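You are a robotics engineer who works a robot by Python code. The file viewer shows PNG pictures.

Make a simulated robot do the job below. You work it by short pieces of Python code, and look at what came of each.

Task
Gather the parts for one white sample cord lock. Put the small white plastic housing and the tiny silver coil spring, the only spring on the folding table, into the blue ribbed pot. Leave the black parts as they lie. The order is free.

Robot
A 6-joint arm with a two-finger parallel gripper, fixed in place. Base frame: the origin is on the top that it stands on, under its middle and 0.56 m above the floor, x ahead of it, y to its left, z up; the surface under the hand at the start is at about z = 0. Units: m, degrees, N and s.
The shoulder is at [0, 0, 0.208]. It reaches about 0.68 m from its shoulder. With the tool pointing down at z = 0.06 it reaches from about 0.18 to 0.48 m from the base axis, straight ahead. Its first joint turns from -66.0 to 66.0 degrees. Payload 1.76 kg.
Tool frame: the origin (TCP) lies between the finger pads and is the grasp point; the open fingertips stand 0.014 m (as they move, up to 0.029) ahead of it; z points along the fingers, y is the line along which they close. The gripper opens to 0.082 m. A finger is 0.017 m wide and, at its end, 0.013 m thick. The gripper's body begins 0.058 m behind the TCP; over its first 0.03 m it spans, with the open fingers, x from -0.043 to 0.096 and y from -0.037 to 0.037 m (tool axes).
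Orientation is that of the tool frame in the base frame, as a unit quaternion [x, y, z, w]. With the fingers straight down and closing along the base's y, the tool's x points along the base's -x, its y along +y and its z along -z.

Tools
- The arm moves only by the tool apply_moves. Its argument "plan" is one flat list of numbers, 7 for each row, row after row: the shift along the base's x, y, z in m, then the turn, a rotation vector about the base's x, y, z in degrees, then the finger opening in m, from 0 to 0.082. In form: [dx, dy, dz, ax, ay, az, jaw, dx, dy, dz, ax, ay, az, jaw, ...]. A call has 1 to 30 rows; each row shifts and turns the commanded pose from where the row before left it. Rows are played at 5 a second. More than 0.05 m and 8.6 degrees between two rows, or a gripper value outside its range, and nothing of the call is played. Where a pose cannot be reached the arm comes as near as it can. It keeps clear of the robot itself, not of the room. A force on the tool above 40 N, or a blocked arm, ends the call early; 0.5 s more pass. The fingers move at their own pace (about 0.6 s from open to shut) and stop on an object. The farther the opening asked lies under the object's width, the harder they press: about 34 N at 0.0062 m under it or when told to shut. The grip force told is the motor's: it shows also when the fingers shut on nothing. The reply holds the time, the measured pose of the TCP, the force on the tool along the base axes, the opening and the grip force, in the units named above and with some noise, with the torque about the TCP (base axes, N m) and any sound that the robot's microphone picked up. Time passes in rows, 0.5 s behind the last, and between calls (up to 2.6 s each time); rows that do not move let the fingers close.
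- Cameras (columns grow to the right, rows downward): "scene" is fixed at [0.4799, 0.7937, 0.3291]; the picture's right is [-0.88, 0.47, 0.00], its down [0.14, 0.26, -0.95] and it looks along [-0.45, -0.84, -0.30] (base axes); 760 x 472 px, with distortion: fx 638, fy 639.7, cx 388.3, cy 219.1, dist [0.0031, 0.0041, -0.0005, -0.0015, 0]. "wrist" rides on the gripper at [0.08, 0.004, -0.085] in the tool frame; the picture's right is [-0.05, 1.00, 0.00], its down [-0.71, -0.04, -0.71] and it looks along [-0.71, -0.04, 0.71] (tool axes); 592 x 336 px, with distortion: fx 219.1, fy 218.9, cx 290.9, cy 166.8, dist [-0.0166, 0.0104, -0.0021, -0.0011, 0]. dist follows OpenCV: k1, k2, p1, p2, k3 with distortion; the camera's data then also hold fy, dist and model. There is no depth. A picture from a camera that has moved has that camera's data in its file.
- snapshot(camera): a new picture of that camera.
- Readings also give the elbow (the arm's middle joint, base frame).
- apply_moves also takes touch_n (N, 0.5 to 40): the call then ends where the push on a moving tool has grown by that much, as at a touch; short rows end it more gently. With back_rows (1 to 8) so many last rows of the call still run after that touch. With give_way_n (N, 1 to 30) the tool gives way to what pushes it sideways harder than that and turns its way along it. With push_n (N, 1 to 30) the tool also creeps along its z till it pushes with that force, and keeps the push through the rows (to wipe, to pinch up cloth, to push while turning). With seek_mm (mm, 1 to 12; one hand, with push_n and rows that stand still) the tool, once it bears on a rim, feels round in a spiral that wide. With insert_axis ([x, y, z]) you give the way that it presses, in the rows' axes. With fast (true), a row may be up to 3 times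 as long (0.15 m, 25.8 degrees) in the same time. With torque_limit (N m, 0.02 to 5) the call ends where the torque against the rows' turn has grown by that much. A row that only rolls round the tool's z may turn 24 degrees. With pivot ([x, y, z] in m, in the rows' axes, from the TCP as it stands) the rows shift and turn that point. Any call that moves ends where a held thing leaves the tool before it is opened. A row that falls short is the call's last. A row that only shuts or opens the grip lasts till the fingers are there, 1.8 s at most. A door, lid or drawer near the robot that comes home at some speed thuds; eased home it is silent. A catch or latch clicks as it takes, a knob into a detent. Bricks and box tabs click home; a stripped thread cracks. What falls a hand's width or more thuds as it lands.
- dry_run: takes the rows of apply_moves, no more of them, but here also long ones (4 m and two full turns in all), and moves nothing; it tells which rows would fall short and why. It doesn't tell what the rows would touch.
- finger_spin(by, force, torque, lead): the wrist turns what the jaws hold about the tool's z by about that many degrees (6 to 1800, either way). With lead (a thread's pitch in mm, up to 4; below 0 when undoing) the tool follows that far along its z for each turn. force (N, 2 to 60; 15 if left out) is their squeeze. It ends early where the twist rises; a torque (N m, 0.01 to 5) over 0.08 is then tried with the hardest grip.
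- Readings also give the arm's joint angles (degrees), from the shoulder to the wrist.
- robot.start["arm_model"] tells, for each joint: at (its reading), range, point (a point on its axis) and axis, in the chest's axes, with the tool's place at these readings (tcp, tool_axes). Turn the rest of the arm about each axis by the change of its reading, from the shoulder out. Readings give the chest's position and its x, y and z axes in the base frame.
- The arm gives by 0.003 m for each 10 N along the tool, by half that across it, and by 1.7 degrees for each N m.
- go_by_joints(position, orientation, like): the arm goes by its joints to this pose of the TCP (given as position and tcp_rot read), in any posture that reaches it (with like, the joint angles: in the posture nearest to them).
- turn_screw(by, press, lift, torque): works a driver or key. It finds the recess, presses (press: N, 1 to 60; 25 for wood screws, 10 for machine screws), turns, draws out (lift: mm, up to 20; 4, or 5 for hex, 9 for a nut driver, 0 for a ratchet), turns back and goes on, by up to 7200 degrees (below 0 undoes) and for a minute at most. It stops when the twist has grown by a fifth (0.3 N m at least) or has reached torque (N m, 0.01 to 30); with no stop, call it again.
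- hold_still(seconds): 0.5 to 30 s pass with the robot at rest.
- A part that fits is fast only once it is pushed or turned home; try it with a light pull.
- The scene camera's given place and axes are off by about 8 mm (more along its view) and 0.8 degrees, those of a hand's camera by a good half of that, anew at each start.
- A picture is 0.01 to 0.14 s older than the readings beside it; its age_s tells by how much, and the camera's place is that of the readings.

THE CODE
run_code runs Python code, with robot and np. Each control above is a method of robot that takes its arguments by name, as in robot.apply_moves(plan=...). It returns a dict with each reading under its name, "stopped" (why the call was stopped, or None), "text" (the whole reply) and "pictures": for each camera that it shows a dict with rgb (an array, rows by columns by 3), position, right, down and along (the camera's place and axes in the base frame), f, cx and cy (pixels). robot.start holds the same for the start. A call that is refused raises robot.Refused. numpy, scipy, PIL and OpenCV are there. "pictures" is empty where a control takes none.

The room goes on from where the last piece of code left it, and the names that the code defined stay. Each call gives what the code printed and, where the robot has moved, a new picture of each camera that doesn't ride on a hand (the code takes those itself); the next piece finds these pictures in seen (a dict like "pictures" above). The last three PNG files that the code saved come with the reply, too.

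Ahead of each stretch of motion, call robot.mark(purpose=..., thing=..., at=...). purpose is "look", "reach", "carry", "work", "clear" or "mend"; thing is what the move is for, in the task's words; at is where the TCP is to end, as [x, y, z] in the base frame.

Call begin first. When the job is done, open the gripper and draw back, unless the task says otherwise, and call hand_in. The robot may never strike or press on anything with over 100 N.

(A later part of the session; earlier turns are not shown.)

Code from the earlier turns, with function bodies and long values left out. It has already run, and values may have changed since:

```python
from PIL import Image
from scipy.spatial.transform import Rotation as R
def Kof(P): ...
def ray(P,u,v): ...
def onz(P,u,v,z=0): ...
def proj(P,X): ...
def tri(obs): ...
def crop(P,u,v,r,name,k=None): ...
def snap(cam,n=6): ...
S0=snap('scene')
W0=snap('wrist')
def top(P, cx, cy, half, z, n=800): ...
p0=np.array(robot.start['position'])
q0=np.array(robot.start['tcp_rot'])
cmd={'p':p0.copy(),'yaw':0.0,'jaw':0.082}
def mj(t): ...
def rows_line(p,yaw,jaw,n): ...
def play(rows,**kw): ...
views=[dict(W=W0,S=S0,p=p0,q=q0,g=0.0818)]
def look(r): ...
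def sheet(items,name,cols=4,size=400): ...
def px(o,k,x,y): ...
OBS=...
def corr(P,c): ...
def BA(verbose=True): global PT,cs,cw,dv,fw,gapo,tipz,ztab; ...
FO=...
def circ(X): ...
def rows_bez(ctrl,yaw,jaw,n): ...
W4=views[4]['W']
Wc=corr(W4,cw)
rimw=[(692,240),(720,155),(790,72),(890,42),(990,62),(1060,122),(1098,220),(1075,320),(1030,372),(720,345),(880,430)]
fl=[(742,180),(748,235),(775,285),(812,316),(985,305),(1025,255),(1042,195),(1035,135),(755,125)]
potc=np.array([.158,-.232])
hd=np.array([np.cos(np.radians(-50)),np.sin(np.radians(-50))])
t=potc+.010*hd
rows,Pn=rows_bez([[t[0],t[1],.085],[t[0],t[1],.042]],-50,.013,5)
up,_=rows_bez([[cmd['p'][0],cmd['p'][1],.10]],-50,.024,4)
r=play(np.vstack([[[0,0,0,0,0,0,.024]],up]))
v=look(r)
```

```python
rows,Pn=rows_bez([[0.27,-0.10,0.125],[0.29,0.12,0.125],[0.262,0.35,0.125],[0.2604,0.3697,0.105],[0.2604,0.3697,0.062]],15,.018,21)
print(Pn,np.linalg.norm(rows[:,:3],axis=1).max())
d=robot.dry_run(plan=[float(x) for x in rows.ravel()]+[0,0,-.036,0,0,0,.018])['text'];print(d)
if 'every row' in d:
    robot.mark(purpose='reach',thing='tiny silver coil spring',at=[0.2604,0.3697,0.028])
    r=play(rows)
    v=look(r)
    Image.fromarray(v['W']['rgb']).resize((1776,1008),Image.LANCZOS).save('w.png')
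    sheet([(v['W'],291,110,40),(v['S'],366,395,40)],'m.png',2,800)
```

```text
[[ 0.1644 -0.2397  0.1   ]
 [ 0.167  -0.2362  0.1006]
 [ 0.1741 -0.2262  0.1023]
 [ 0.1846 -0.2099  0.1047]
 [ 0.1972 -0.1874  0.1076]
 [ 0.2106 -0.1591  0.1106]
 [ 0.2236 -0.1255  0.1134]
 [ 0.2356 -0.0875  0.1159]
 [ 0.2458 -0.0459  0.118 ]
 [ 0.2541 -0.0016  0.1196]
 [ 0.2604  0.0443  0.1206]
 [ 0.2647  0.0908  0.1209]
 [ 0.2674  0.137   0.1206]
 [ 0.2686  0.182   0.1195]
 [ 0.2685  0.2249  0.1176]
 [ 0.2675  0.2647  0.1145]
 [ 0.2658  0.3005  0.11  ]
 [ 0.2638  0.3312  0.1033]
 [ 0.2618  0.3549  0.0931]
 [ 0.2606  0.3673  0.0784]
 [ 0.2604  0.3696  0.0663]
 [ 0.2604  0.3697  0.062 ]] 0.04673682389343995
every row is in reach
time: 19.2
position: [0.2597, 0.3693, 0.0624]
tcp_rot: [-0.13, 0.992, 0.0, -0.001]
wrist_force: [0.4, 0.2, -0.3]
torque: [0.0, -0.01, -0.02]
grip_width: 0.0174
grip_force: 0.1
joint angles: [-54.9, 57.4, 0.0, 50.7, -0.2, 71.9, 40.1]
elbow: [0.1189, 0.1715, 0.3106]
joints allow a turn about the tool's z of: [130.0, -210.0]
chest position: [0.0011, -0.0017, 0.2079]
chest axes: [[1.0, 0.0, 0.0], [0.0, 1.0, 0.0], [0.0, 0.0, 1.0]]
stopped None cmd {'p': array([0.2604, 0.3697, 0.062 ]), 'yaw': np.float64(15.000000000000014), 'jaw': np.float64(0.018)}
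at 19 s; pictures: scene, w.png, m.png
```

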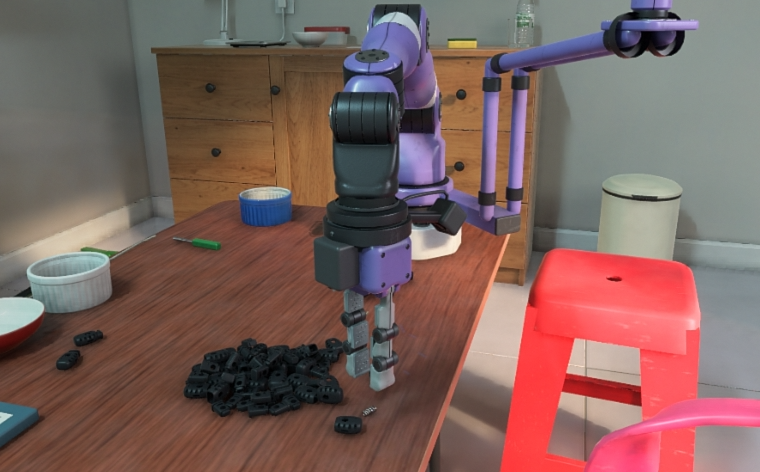

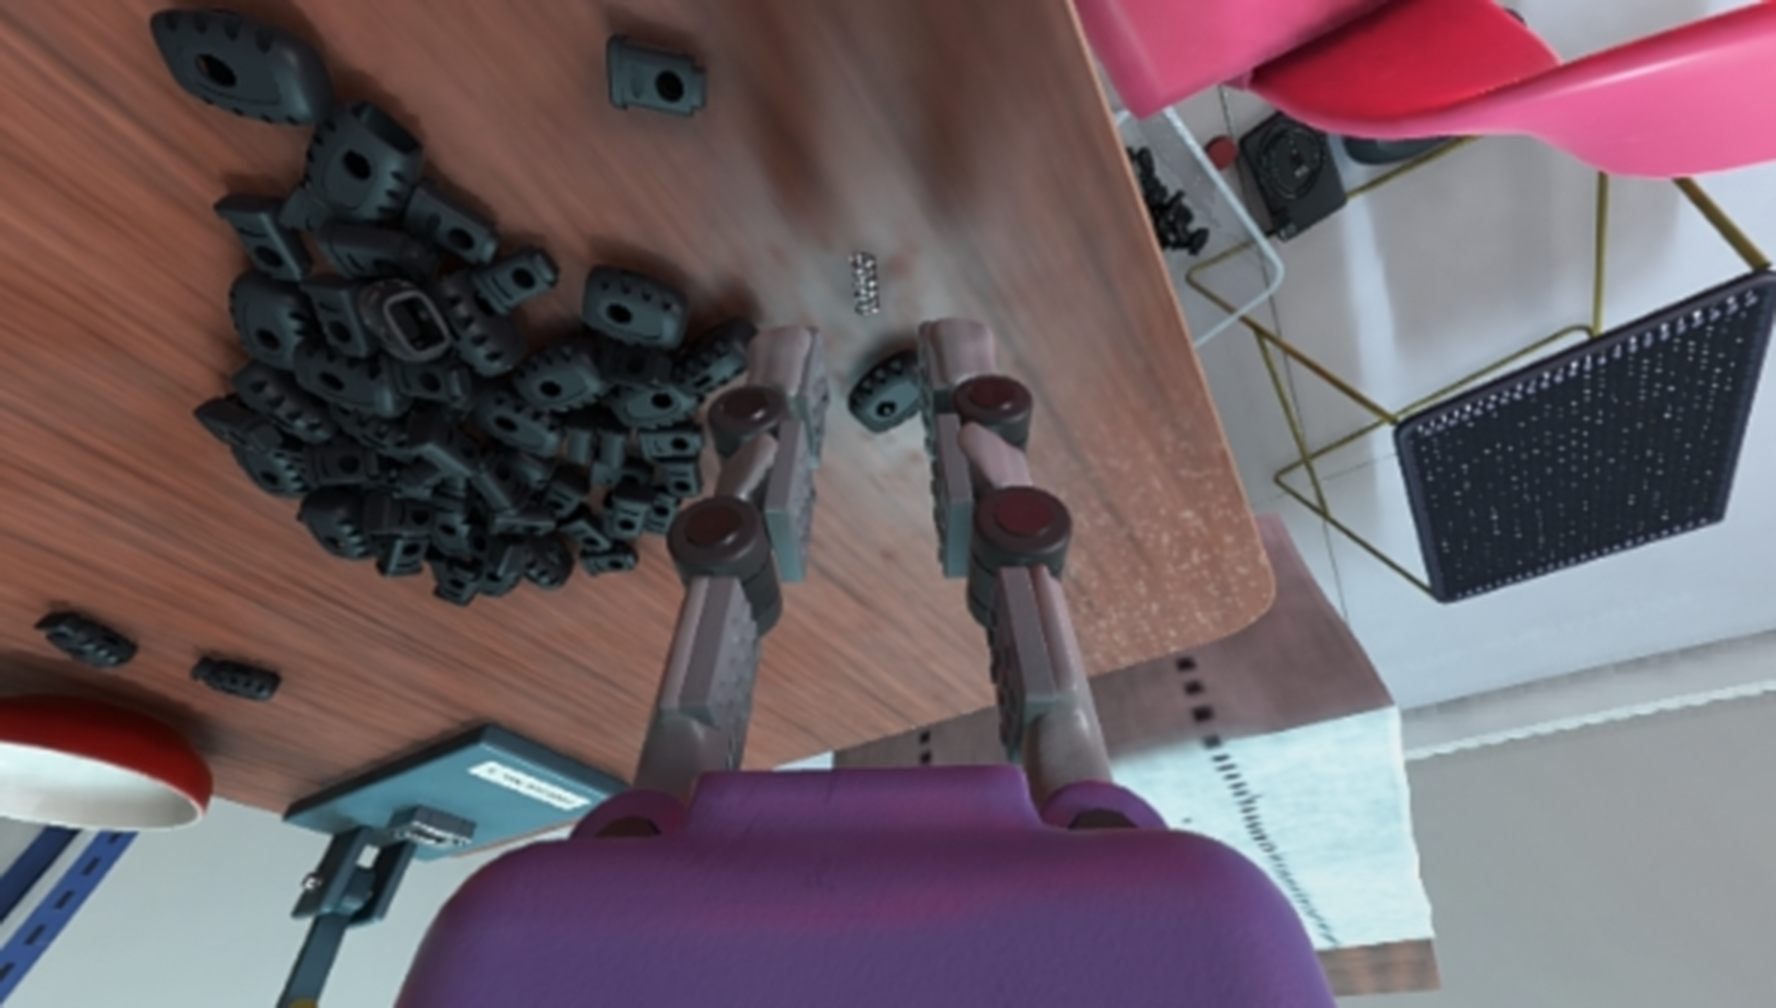

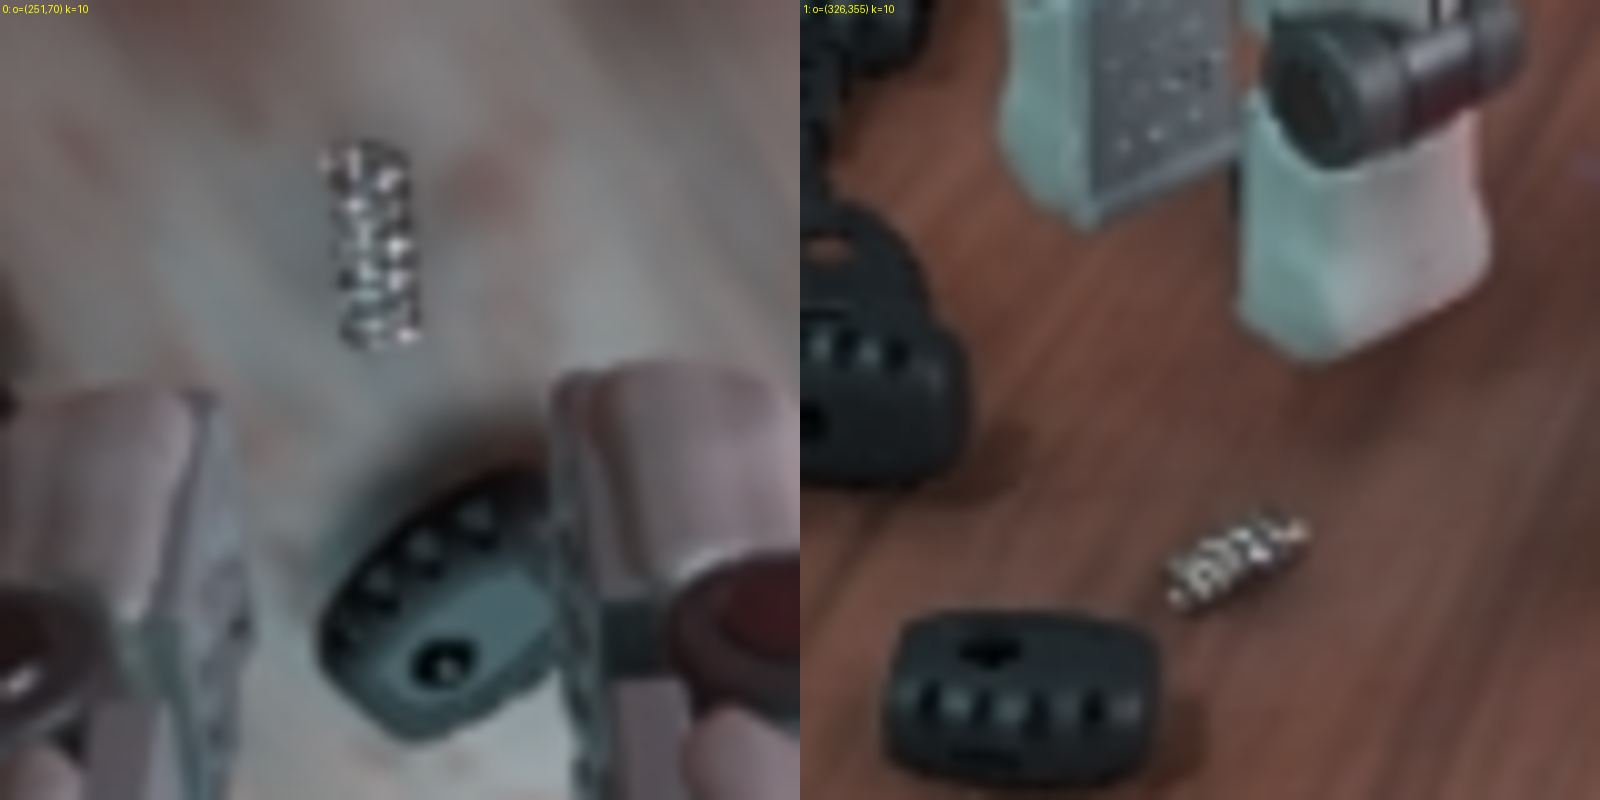

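```python
iv=len(views)-1;print(iv)
# tool pose from the settled camera pose
B0=np.stack([W0['right'],W0['down'],W0['along']],1);R0=R.from_quat(q0).as_matrix()
Rtc=R0.T@B0;ttc=R0.T@(W0['position']-p0)
def toolpose(W):
    Rt=R.from_matrix(np.stack([W['right'],W['down'],W['along']],1)@Rtc.T);return W['position']-Rt.apply(ttc),Rt.as_quat()
for v_ in views:
    p,q=toolpose(v_['W']);print(v_['p'],p);v_['p'],v_['q']=p,q
ow=(251,70);os_=(326,355)
OBS['spring']=[(0,(417,17.5),.6),('S',px(os_,10,435,562),.4),(iv,px(ow,10,375,248),.5)]
OBS['b3h']=[('S',px(os_,10,190,652),.4),(iv,px(ow,10,445,665),.4)]
OBS['b1'].append((iv,px((0,0),3,87,641),1.2));OBS['b2'].append((iv,px((0,0),3,237,679),1.2))
OBS['PB'].append((iv,px((0,0),3,492,725),1));OBS['LA'].append((iv,px((0,0),3,486,761),1))
OBS['bit'].append((4,px((438,110),10,152,268),1))
FO+=[(iv,'W',1,-1,px(ow,10,222,398)),(iv,'W',-1,-1,px(ow,10,258,635)),(iv,'W',1,1,px(ow,10,552,378)),(iv,'S',-1,-1,px(os_,10,290,230))]
BA()
v=views[iv];Wc=corr(v['W'],cw+dv[iv]);Sc=corr(S0,cs);zs=PT['spring'][2]
a=onz(Wc,*px(ow,10,367,150),zs);b=onz(Wc,*px(ow,10,382,342),zs);print(a,b,np.degrees(np.arctan2(*(b-a)[[1,0]])),np.linalg.norm(b-a))
a=onz(Sc,*px(os_,10,490,533),zs);b=onz(Sc,*px(os_,10,378,590),zs);print(a,b,np.degrees(np.arctan2(*(b-a)[[1,0]])),np.linalg.norm(b-a))
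print('dia',np.linalg.norm(onz(Wc,*px(ow,10,335,250),zs)-onz(Wc,*px(ow,10,415,246),zs)))
Rz=R.from_euler('z',-15,degrees=True)
print('b3 near',Rz.apply(onz(Wc,*px(ow,10,515,468),zs)-PT['spring']),'pile',Rz.apply(onz(Wc,*px((0,0),3,757,328),zs+.003)-PT['spring']))
```

```text
7
[0.2534 0.1915 0.2844] [0.2534 0.1915 0.2844]
[0.296  0.1064 0.0906] [0.2948 0.1061 0.0883]
[0.3022 0.1062 0.0428] [0.3023 0.1063 0.0428]
[0.3026 0.1069 0.0294] [0.3024 0.105  0.0294]
[ 0.1556 -0.2368  0.0977] [ 0.1569 -0.2381  0.0995]
[ 0.1627 -0.2413  0.0378] [ 0.164  -0.2398  0.0367]
[ 0.1642 -0.2385  0.0999] [ 0.1637 -0.2381  0.1009]
[0.2597 0.3693 0.0624] [0.2598 0.3685 0.0617]
cost 26.520504807986043 
cw [ 0.0002  0.0027  0.0087 -0.0008 -0.0035  0.0003] [0.0003 0.001  0.001  0.0025 0.0024 0.0018] 
cs [ 0.0065  0.0044 -0.003   0.0011  0.0095  0.0055] 
fw 0.0084479779685347 gap 0.00026456612695559354 ztab -0.0017020272259774655 0.0013747413082293906 tipz [0.0129 0.0263 0.0275 0.024  0.024  0.024  0.024  0.0275] [0.0013 0.0013 0.0013 0.02   0.02   0.02   0.02   0.0014] [0.0818, 0.0403, 0.0304, 0.0169, 0.0169, 0.0169, 0.0237, 0.0174]
[('LA', 7, array([1.6, 0.2])), ('f', 1, 'S', -1, -1, array([1.8, 0.7])), ('f', 2, 'S', 1, -1, array([-1.3,  0.3]))]
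hole [0.3    0.108  0.0088] [0.0004 0.0004 0.0014]
gc [ 0.2701 -0.1137  0.0086] [0.0007 0.0017 0.0017]
bit [ 0.3195 -0.19    0.0053] [0.0009 0.0011 0.0016]
LA [0.5301 0.2388 0.0101] [0.0008 0.0008 0.0014]
LB [0.5435 0.2246 0.0109] [0.003  0.0011 0.0023]
LC [0.5873 0.2673 0.0107] [0.0033 0.0014 0.0023]
LD [0.5741 0.2825 0.0098] [0.003  0.0014 0.0022]
PT [0.5129 0.2372 0.009 ] [0.0009 0.0009 0.0015]
PB [ 0.5128  0.2375 -0.0004] [0.0009 0.0009 0.0014]
b2 [0.4847 0.1459 0.0035] [0.0009 0.0009 0.0015]
b1 [0.4633 0.1043 0.0036] [0.001  0.001  0.0015]
spring [0.2598 0.3675 0.0014] [0.0005 0.0005 0.0014]
b3 [0.286  0.3805 0.0043] [0.0008 0.001  0.0015]
mouth [0.2941 0.1139 0.0055] [0.0004 0.0005 0.0015]
b3h [0.2882 0.3786 0.0085] [0.0006 0.0005 0.0014]
[0.2532 0.3655 0.0014] [0.2667 0.3692 0.0014] 15.445404626288596 0.014026700879172033
[0.2535 0.3661 0.0014] [0.2659 0.3689 0.0014] 13.030881005567922 0.012776210012648885
dia 0.005495038981566585
b3 near [ 0.0179  0.009  -0.    ] pile [ 0.008  -0.0263  0.003 ]
at 19 s; pictures: none, as the robot has not moved
```

```python
pp,qq=toolpose(corr(v['W'],dv[iv]));tip=pp+R.from_quat(qq).apply([0,0,.06]);print(pp,tip)
dl=PT['spring'][:2]-tip[:2];print(dl)
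t=cmd['p'][:2]+np.clip(dl,-.002,.002)
robot.mark(purpose='reach',thing='tiny silver coil spring',at=[float(t[0]),float(t[1]),0.0265])
rows,_=rows_bez([[t[0],t[1],.05],[t[0],t[1],.0315]],15,.018,4)
r=play(rows)
v=look(r);print(toolpose(v['W']))
sheet([(v['W'],291,115,50),(v['S'],366,405,40)],'m.png',2,800)
```

```text
[0.2597 0.369  0.0617] [0.2595 0.3689 0.0017]
[ 0.0003 -0.0014]
time: 20.2
position: [0.26, 0.3689, 0.0313]
tcp_rot: [-0.13, 0.992, 0.0, -0.001]
wrist_force: [-1.1, -0.1, -0.4]
torque: [-0.03, 0.0, 0.02]
grip_width: 0.0174
grip_force: 0.2
joint angles: [-54.8, 60.3, 0.0, 52.8, -0.1, 67.0, 40.0]
elbow: [0.1234, 0.1741, 0.2996]
joints allow a turn about the tool's z of: [130.0, -210.0]
chest position: [0.0011, -0.0017, 0.2079]
chest axes: [[1.0, 0.0, 0.0], [0.0, 1.0, 0.0], [0.0, 0.0, 1.0]]
stopped None cmd {'p': array([0.2607, 0.3683, 0.0315]), 'yaw': np.float64(15.0), 'jaw': np.float64(0.018)}
(array([0.2602, 0.3676, 0.0305]), array([-0.1298,  0.9915, -0.0019, -0.0019]))
at 20 s; pictures: scene, m.png
```

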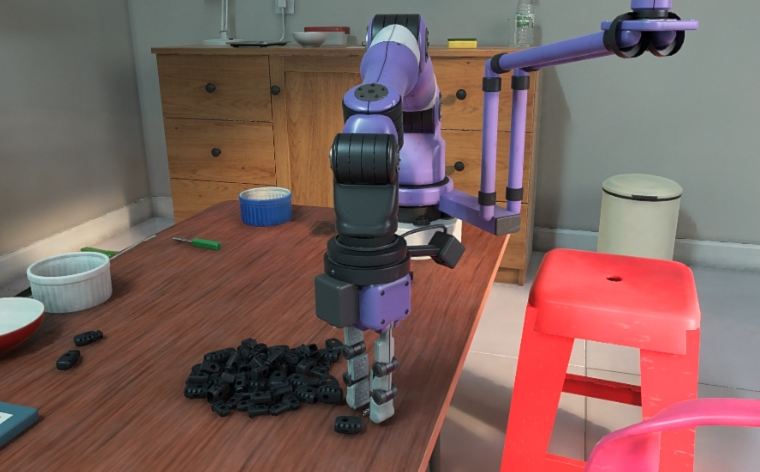

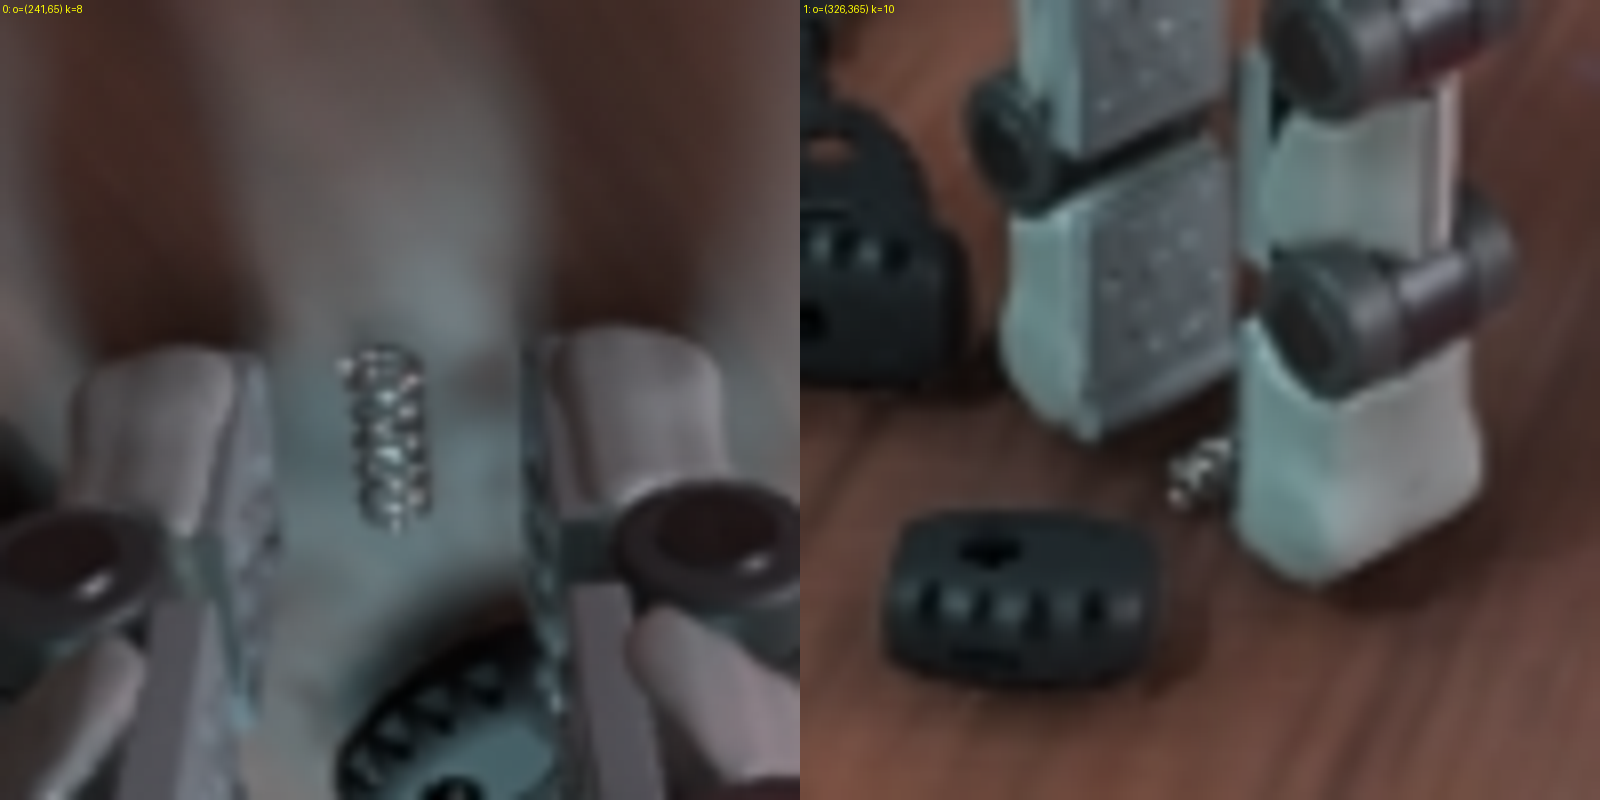

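```python
r=play([[0,0,-.001,0,0,0,.018]]*7,touch_n=2)
v=look(r);print(toolpose(v['W']))
sheet([(v['W'],291,115,50),(v['S'],366,405,40)],'m.png',2,800)
```

```text
time: 21.8
position: [0.2612, 0.3677, 0.0284]
tcp_rot: [-0.13, 0.992, 0.0, -0.001]
wrist_force: [-0.8, 0.1, 1.1]
torque: [0.01, -0.02, 0.01]
grip_width: 0.0174
grip_force: 0.1
joint angles: [-54.6, 60.3, 0.0, 53.4, -0.1, 66.3, 39.8]
elbow: [0.1234, 0.1741, 0.2996]
joints allow a turn about the tool's z of: [130.0, -210.0]
chest position: [0.0011, -0.0017, 0.2079]
chest axes: [[1.0, 0.0, 0.0], [0.0, 1.0, 0.0], [0.0, 0.0, 1.0]]
stopped in row 5: the force on the tool changed by as much as was asked; the commanded pose now lies on the row's line, as far along as the tool got
stopped stopped in row 5: the force on the tool changed by as much as was asked; the commanded pose now lies on the row's line, as far along as the tool got cmd {'p': array([0.2607, 0.3683, 0.0245]), 'yaw': np.float64(15.0), 'jaw': np.float64(0.018)}
(array([0.2602, 0.3662, 0.0276]), array([-0.1291,  0.9916, -0.001 , -0.0021]))
at 22 s; pictures: scene, m.png
```

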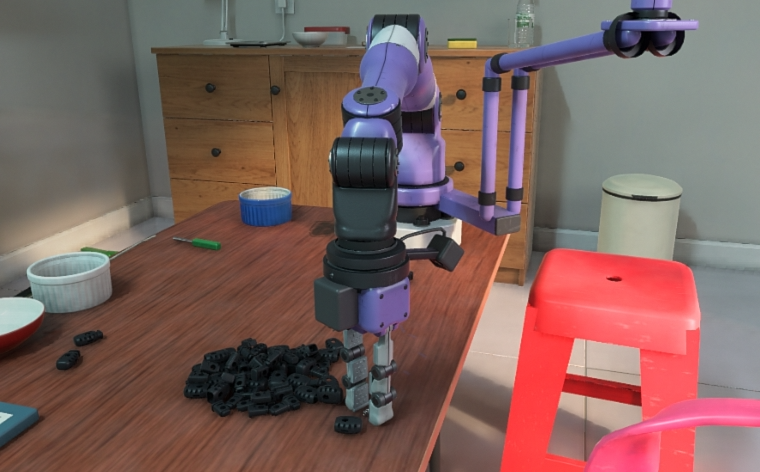

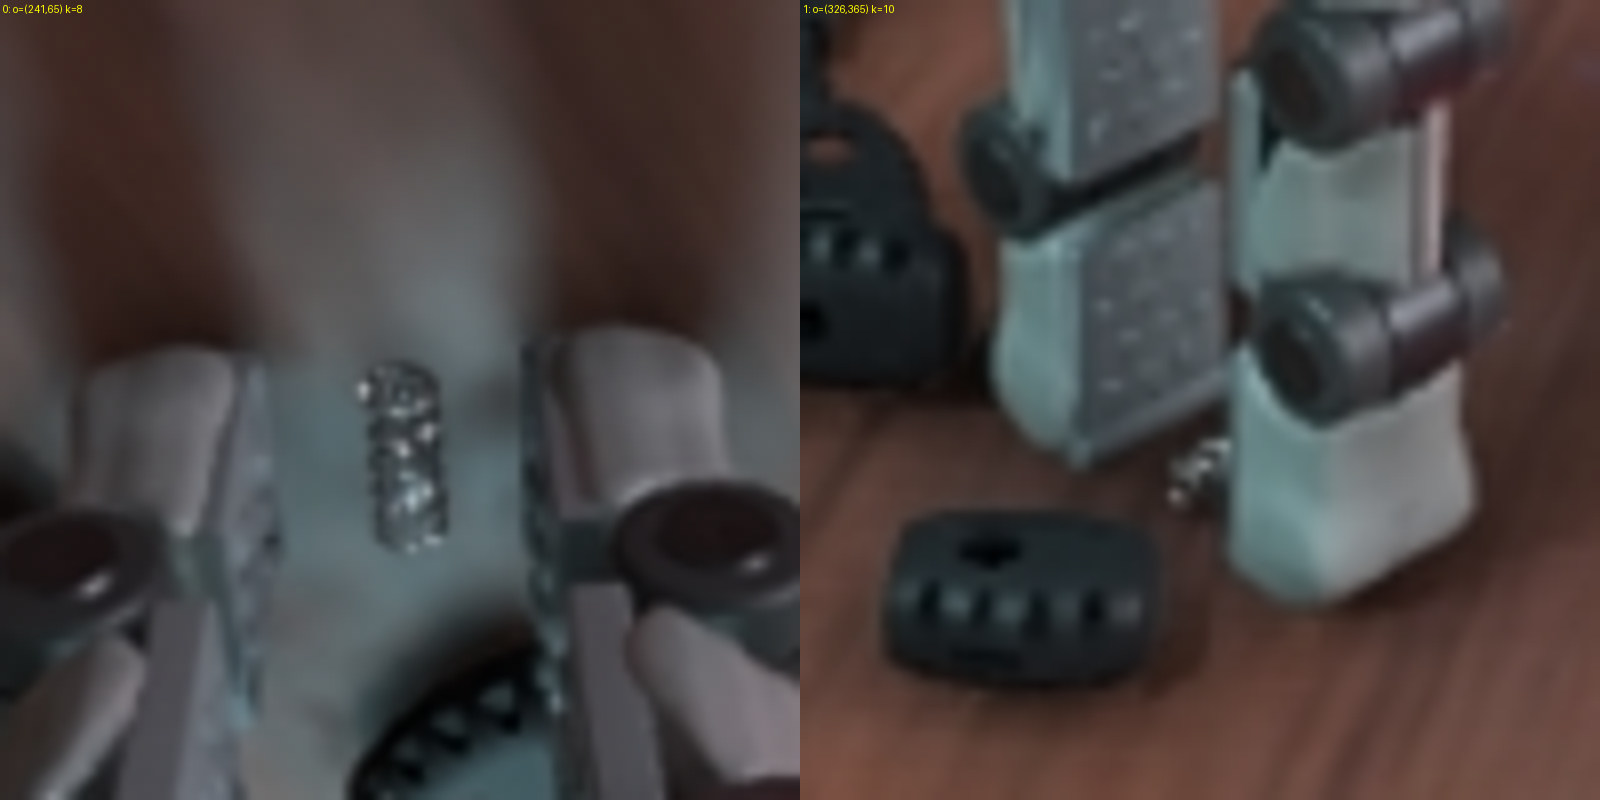

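```python
cmd['p'][2]=0.028
r=play([[0,0,0,0,0,0,.001]]*2)
v=look(r);print(toolpose(v['W']))
sheet([(v['W'],291,115,50),(v['S'],366,405,40)],'m.png',2,800)
```

```text
time: 22.9
position: [0.2612, 0.3677, 0.0284]
tcp_rot: [-0.13, 0.992, 0.0, -0.001]
wrist_force: [0.1, 0.1, -0.2]
mean force: [0.01, 0.25, 0.26]
torque: [0.01, 0.0, -0.03]
grip_width: 0.0053
grip_force: 32.5
joint angles: [-54.6, 60.3, 0.0, 53.4, -0.1, 66.3, 39.8]
elbow: [0.1234, 0.1741, 0.2996]
joints allow a turn about the tool's z of: [130.0, -210.0]
chest position: [0.0011, -0.0017, 0.2079]
chest axes: [[1.0, 0.0, 0.0], [0.0, 1.0, 0.0], [0.0, 0.0, 1.0]]
stopped None cmd {'p': array([0.2607, 0.3683, 0.028 ]), 'yaw': np.float64(15.0), 'jaw': np.float64(0.001)}
(array([0.2602, 0.3662, 0.0276]), array([-0.1291,  0.9916, -0.0009, -0.0021]))
at 23 s; pictures: scene, m.png
```

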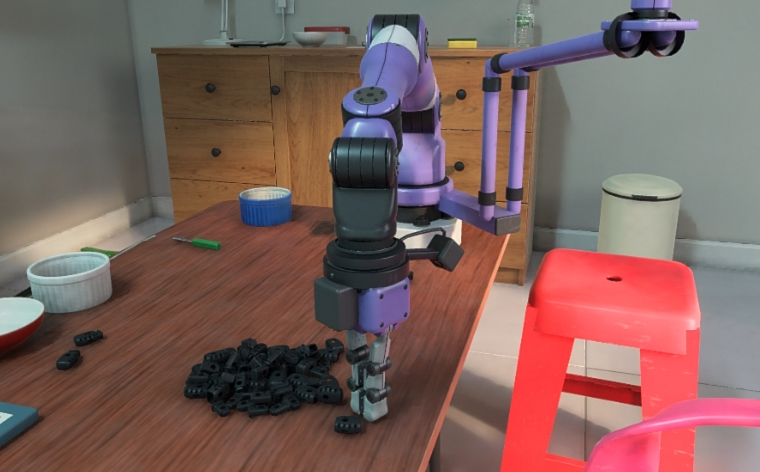

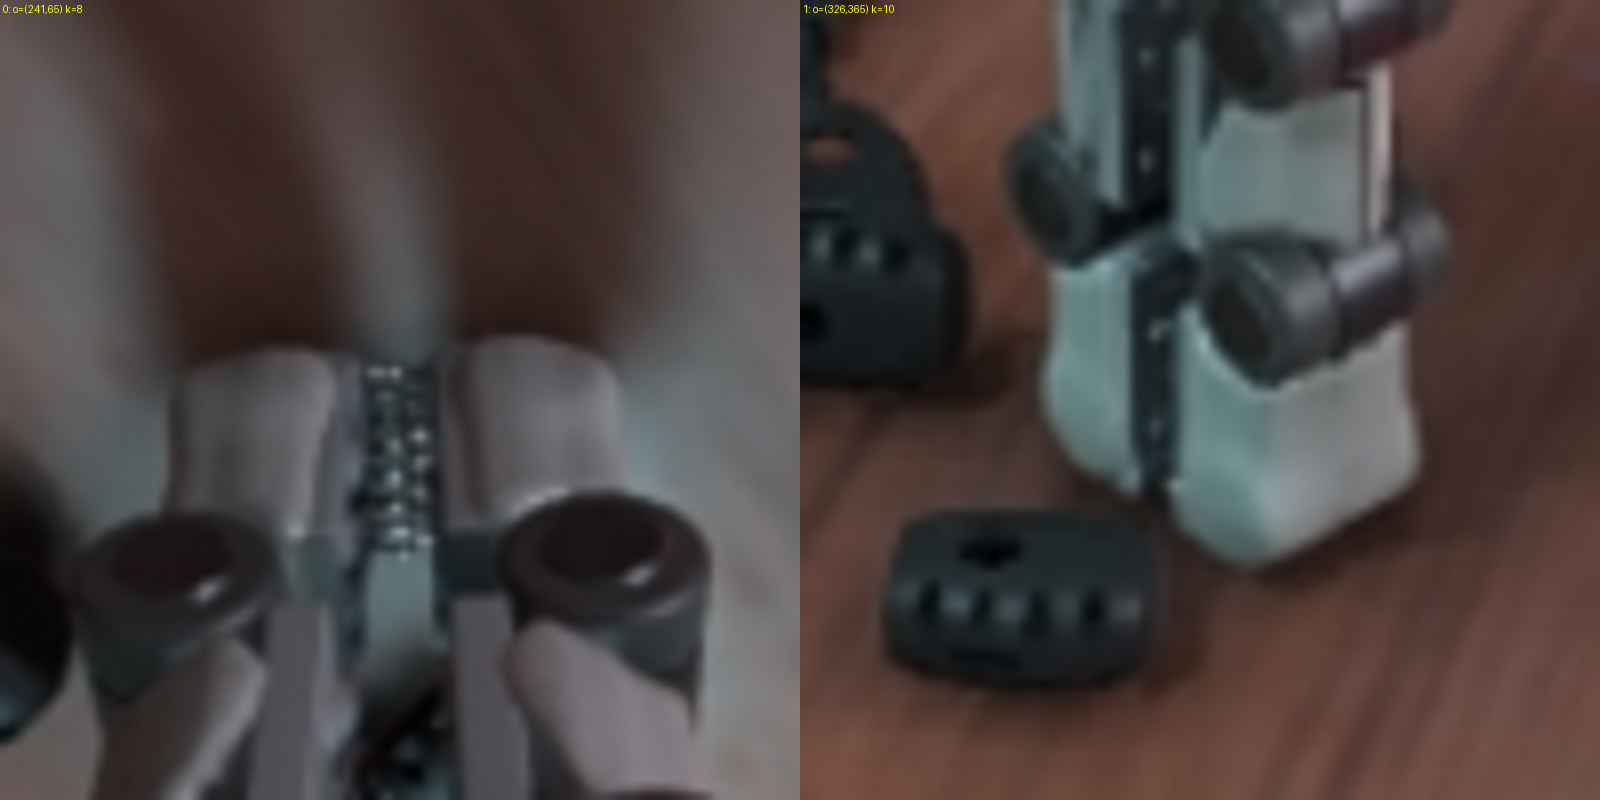

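```python
Wc=corr(views[6]['W'],cw)
pc,pr=circ([onz(Wc,*px((0,0),3,*q),.044) for q in[(663,200),(690,115),(760,35),(960,25),(1030,90),(1072,190),(1055,290),(695,320),(870,407)]])
mouth=onz(Wc,*px((0,0),3,868,190),.012);print(pc,pr,mouth,(mouth[:2]-pc)@hd)
t=(pc+potc)/2-.0145*hd;print(t)
x,y=cmd['p'][:2]
rows,Pn=rows_bez([[x,y,.11],[x,y,.15],[0.29,0.15,0.13],[0.28,-0.10,0.13],[t[0]+.01,t[1]+.012,0.135],[t[0],t[1],0.09]],-50,.001,24)
print(Pn,np.linalg.norm(rows[:,:3],axis=1).max())
d=robot.dry_run(plan=[float(x) for x in rows.ravel()])['text'];print(d)
if 'every row' in d and np.linalg.norm(pc-potc)<.004:
    robot.mark(purpose='carry',thing='tiny silver coil spring',at=[float(t[0]),float(t[1]),0.038])
    r=play(rows)
    v=look(r)
    Image.fromarray(v['W']['rgb']).resize((1776,1008),Image.LANCZOS).save('w.png')
```

```text
[ 0.157  -0.2313] 0.04269600869705269 [ 0.1562 -0.2308  0.012 ] -0.0009037133665360115
[ 0.1482 -0.2205]
[[ 0.2607  0.3683  0.028 ]
 [ 0.2607  0.3683  0.0315]
 [ 0.2607  0.3682  0.0414]
 [ 0.2608  0.3672  0.0573]
 [ 0.2614  0.3619  0.0777]
 [ 0.2629  0.3459  0.0977]
 [ 0.2648  0.3193  0.1114]
 [ 0.2664  0.2868  0.1198]
 [ 0.2672  0.2506  0.125 ]
 [ 0.2671  0.2117  0.1283]
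 [ 0.2658  0.1711  0.1301]
 [ 0.2632  0.1292  0.131 ]
 [ 0.2591  0.0869  0.1313]
 [ 0.2533  0.0448  0.1309]
 [ 0.246   0.0035  0.1302]
 [ 0.2369 -0.0362  0.129 ]
 [ 0.2263 -0.0737  0.1274]
 [ 0.2143 -0.1082  0.1253]
 [ 0.2013 -0.1391  0.1225]
 [ 0.1877 -0.1657  0.1189]
 [ 0.1745 -0.1875  0.1141]
 [ 0.1626 -0.2039  0.108 ]
 [ 0.1536 -0.2146  0.1005]
 [ 0.1491 -0.2195  0.0931]
 [ 0.1482 -0.2205  0.09  ]] 0.04252232333480836
every row is in reach
time: 28.1
position: [0.1478, -0.2204, 0.0896]
tcp_rot: [0.421, 0.907, 0.001, 0.0]
wrist_force: [0.1, 0.2, -0.8]
torque: [-0.01, 0.0, -0.03]
grip_width: 0.0053
grip_force: 32.7
joint angles: [56.2, 9.5, 0.0, 122.0, -0.1, 48.6, -6.3]
elbow: [0.0358, -0.0513, 0.4321]
joints allow a turn about the tool's z of: [170.0, -160.0]
chest position: [0.0011, -0.0017, 0.2079]
chest axes: [[1.0, 0.0, 0.0], [0.0, 1.0, 0.0], [0.0, 0.0, 1.0]]
stopped None cmd {'p': array([ 0.1482, -0.2205,  0.09  ]), 'yaw': np.float64(-50.0), 'jaw': np.float64(0.001)}
at 28 s; pictures: scene, w.png
```

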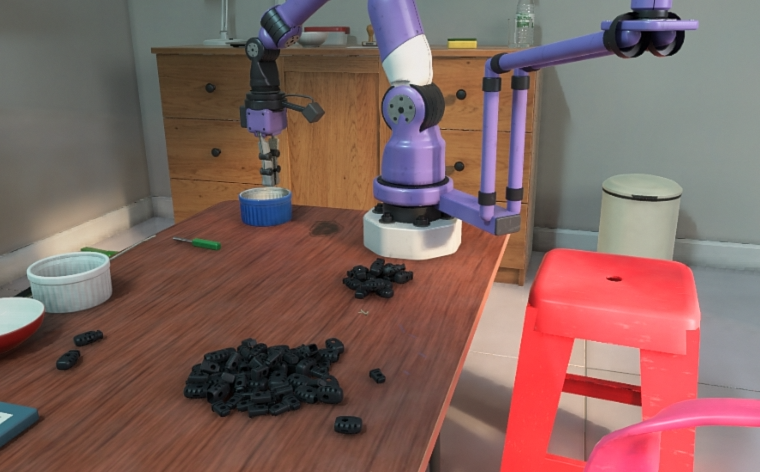

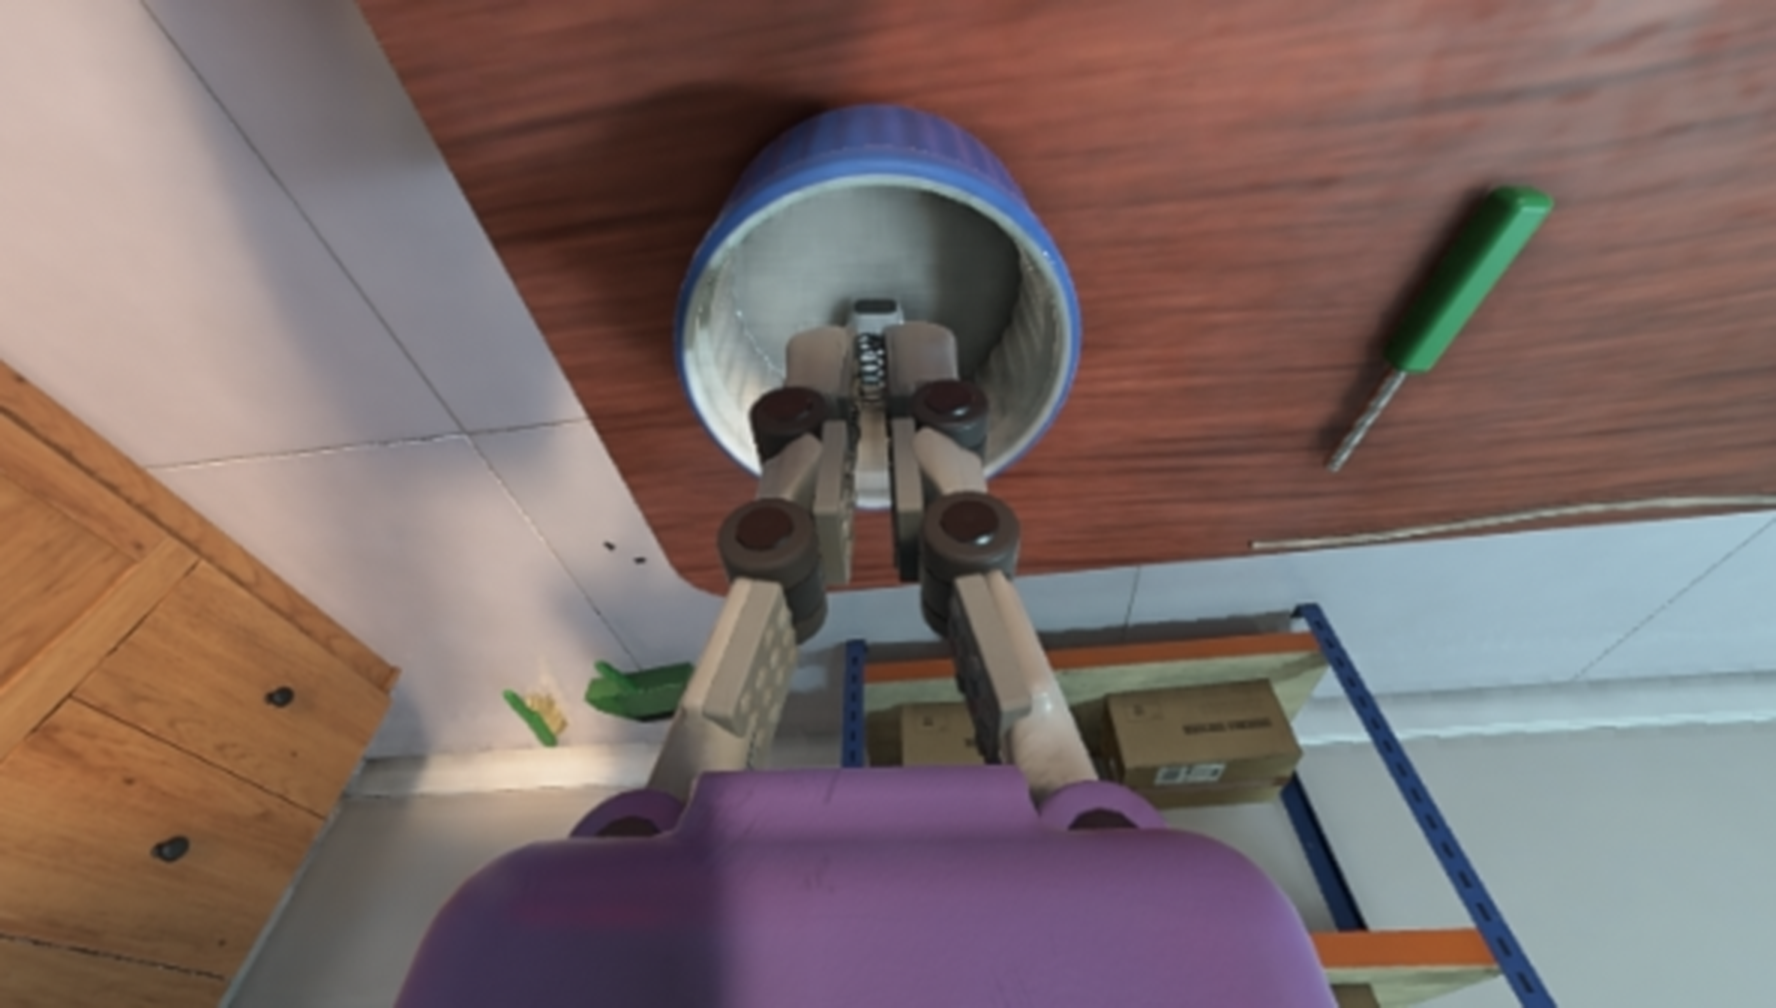

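```python
rows,_=rows_bez([[t[0],t[1],.0375]],-50,.001,6)
r=play(rows)
v=look(r);print(toolpose(v['W']))
Image.fromarray(v['W']['rgb']).resize((1776,1008),Image.LANCZOS).save('w.png')
```

```text
time: 29.7
position: [0.1476, -0.22, 0.0363]
tcp_rot: [0.421, 0.907, 0.001, 0.0]
wrist_force: [-0.2, -0.2, -0.2]
torque: [0.01, 0.01, -0.01]
grip_width: 0.0053
grip_force: 32.3
joint angles: [56.1, 19.0, 0.0, 124.6, -0.1, 36.5, -6.3]
elbow: [0.0574, -0.0824, 0.4196]
joints allow a turn about the tool's z of: [170.0, -160.0]
chest position: [0.0011, -0.0017, 0.2079]
chest axes: [[1.0, 0.0, 0.0], [0.0, 1.0, 0.0], [0.0, 0.0, 1.0]]
stopped None cmd {'p': array([ 0.1482, -0.2205,  0.0375]), 'yaw': np.float64(-50.0), 'jaw': np.float64(0.001)}
(array([ 0.1484, -0.222 ,  0.0362]), array([ 0.4208,  0.9071,  0.0009, -0.0013]))
at 30 s; pictures: scene, w.png
```

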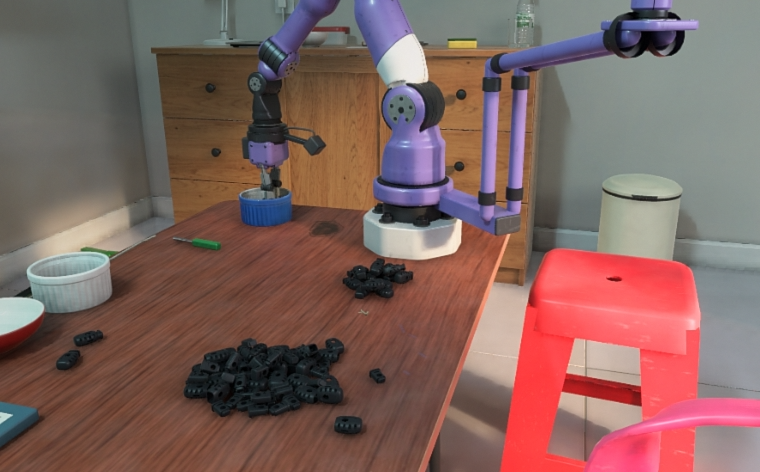

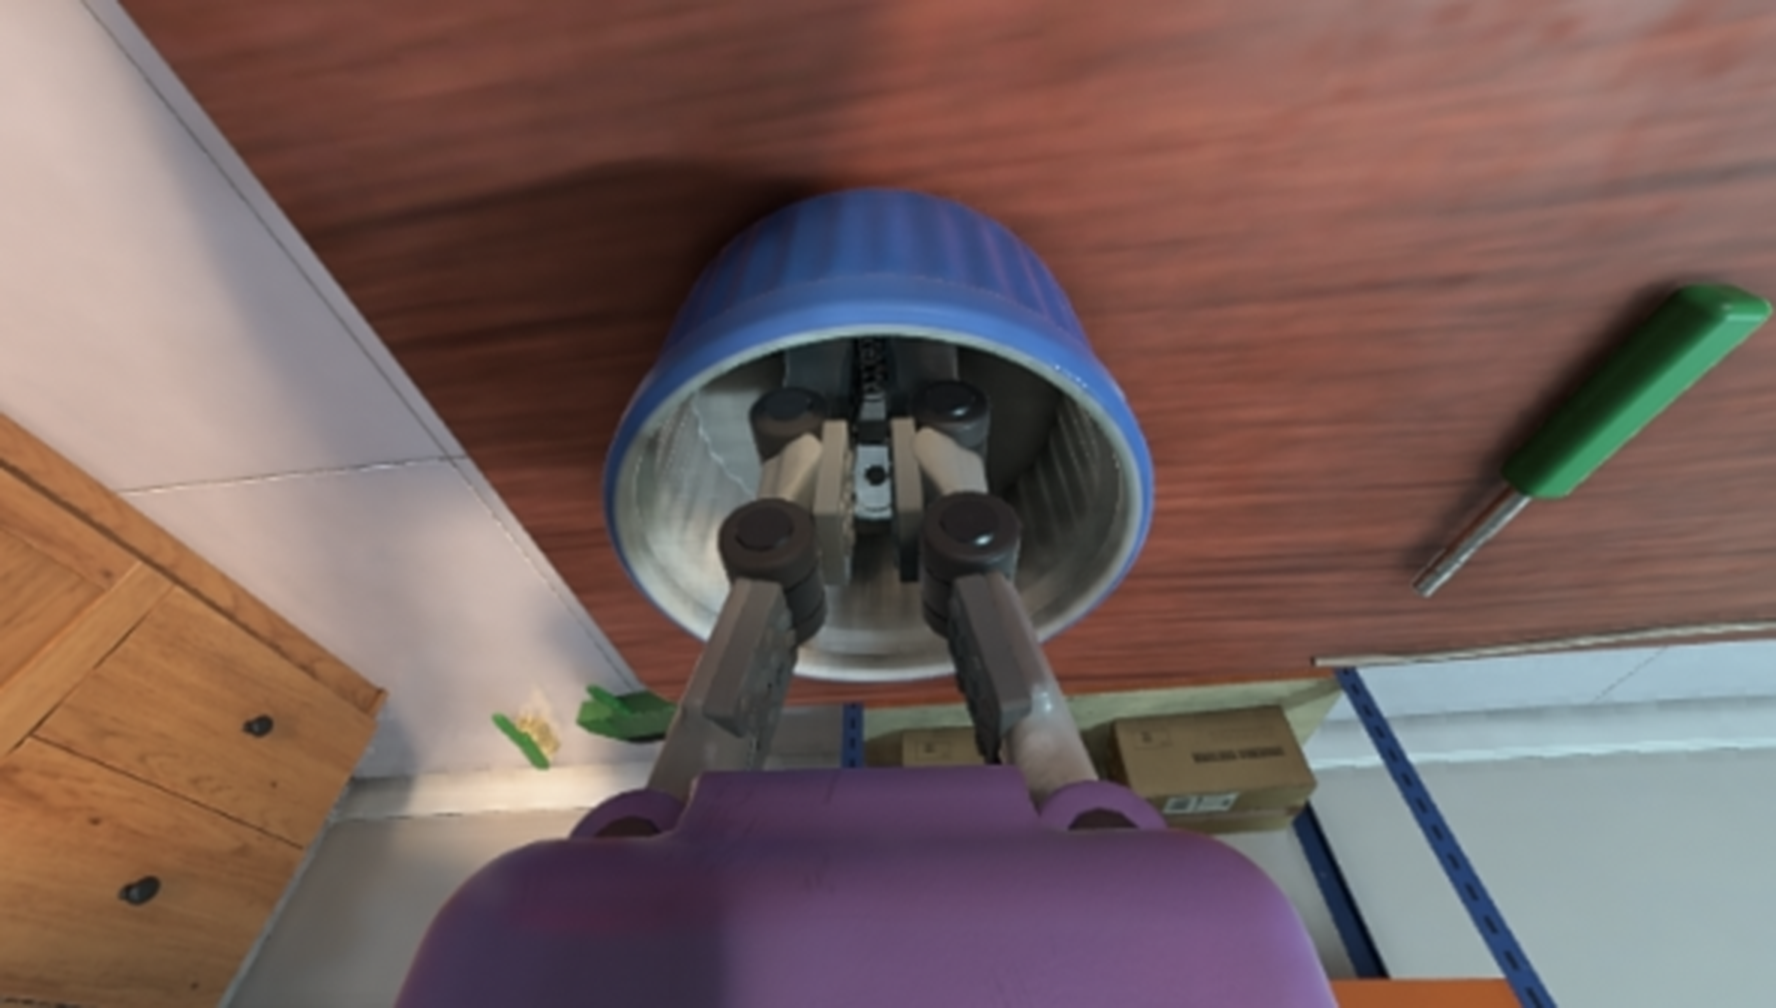

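```python
robot.mark(purpose='clear',thing='tiny silver coil spring',at=[float(t[0]),float(t[1]),0.16])
up,Pn=rows_bez([[t[0],t[1],.16]],-50,.013,7)
up[Pn[:-1,2]>.1,6]=.082
r=play(np.vstack([[[0,0,0,0,0,0,.013]],up]))
v=look(r)
Image.fromarray(v['W']['rgb']).resize((1776,1008),Image.LANCZOS).save('w.png')
crop(v['W'],292,75,60,'g.png',8)
A=S0['rgb'][180:450,30:430];B=v['S']['rgb'][180:450,30:430]
D=np.clip(np.abs(A.astype(int)-B)*4,0,255).astype(np.uint8)
Image.fromarray(np.hstack([B,D])).resize((1600,540),Image.BICUBIC).save('d.png')
```

```text
time: 32.3
position: [0.1497, -0.2204, 0.1603]
tcp_rot: [0.42, 0.907, -0.001, 0.001]
wrist_force: [-0.5, -0.6, -0.3]
torque: [-0.01, 0.0, 0.01]
grip_width: 0.0816
grip_force: 0.0
joint angles: [55.8, 1.1, 0.0, 114.1, 0.2, 64.7, -6.3]
elbow: [0.016, -0.0243, 0.4379]
joints allow a turn about the tool's z of: [170.0, -160.0]
chest position: [0.0011, -0.0017, 0.2079]
chest axes: [[1.0, 0.0, 0.0], [0.0, 1.0, 0.0], [0.0, 0.0, 1.0]]
stopped None cmd {'p': array([ 0.1482, -0.2205,  0.16  ]), 'yaw': np.float64(-50.0), 'jaw': np.float64(0.082)}
at 32 s; pictures: scene, w.png, g.png, d.png
```

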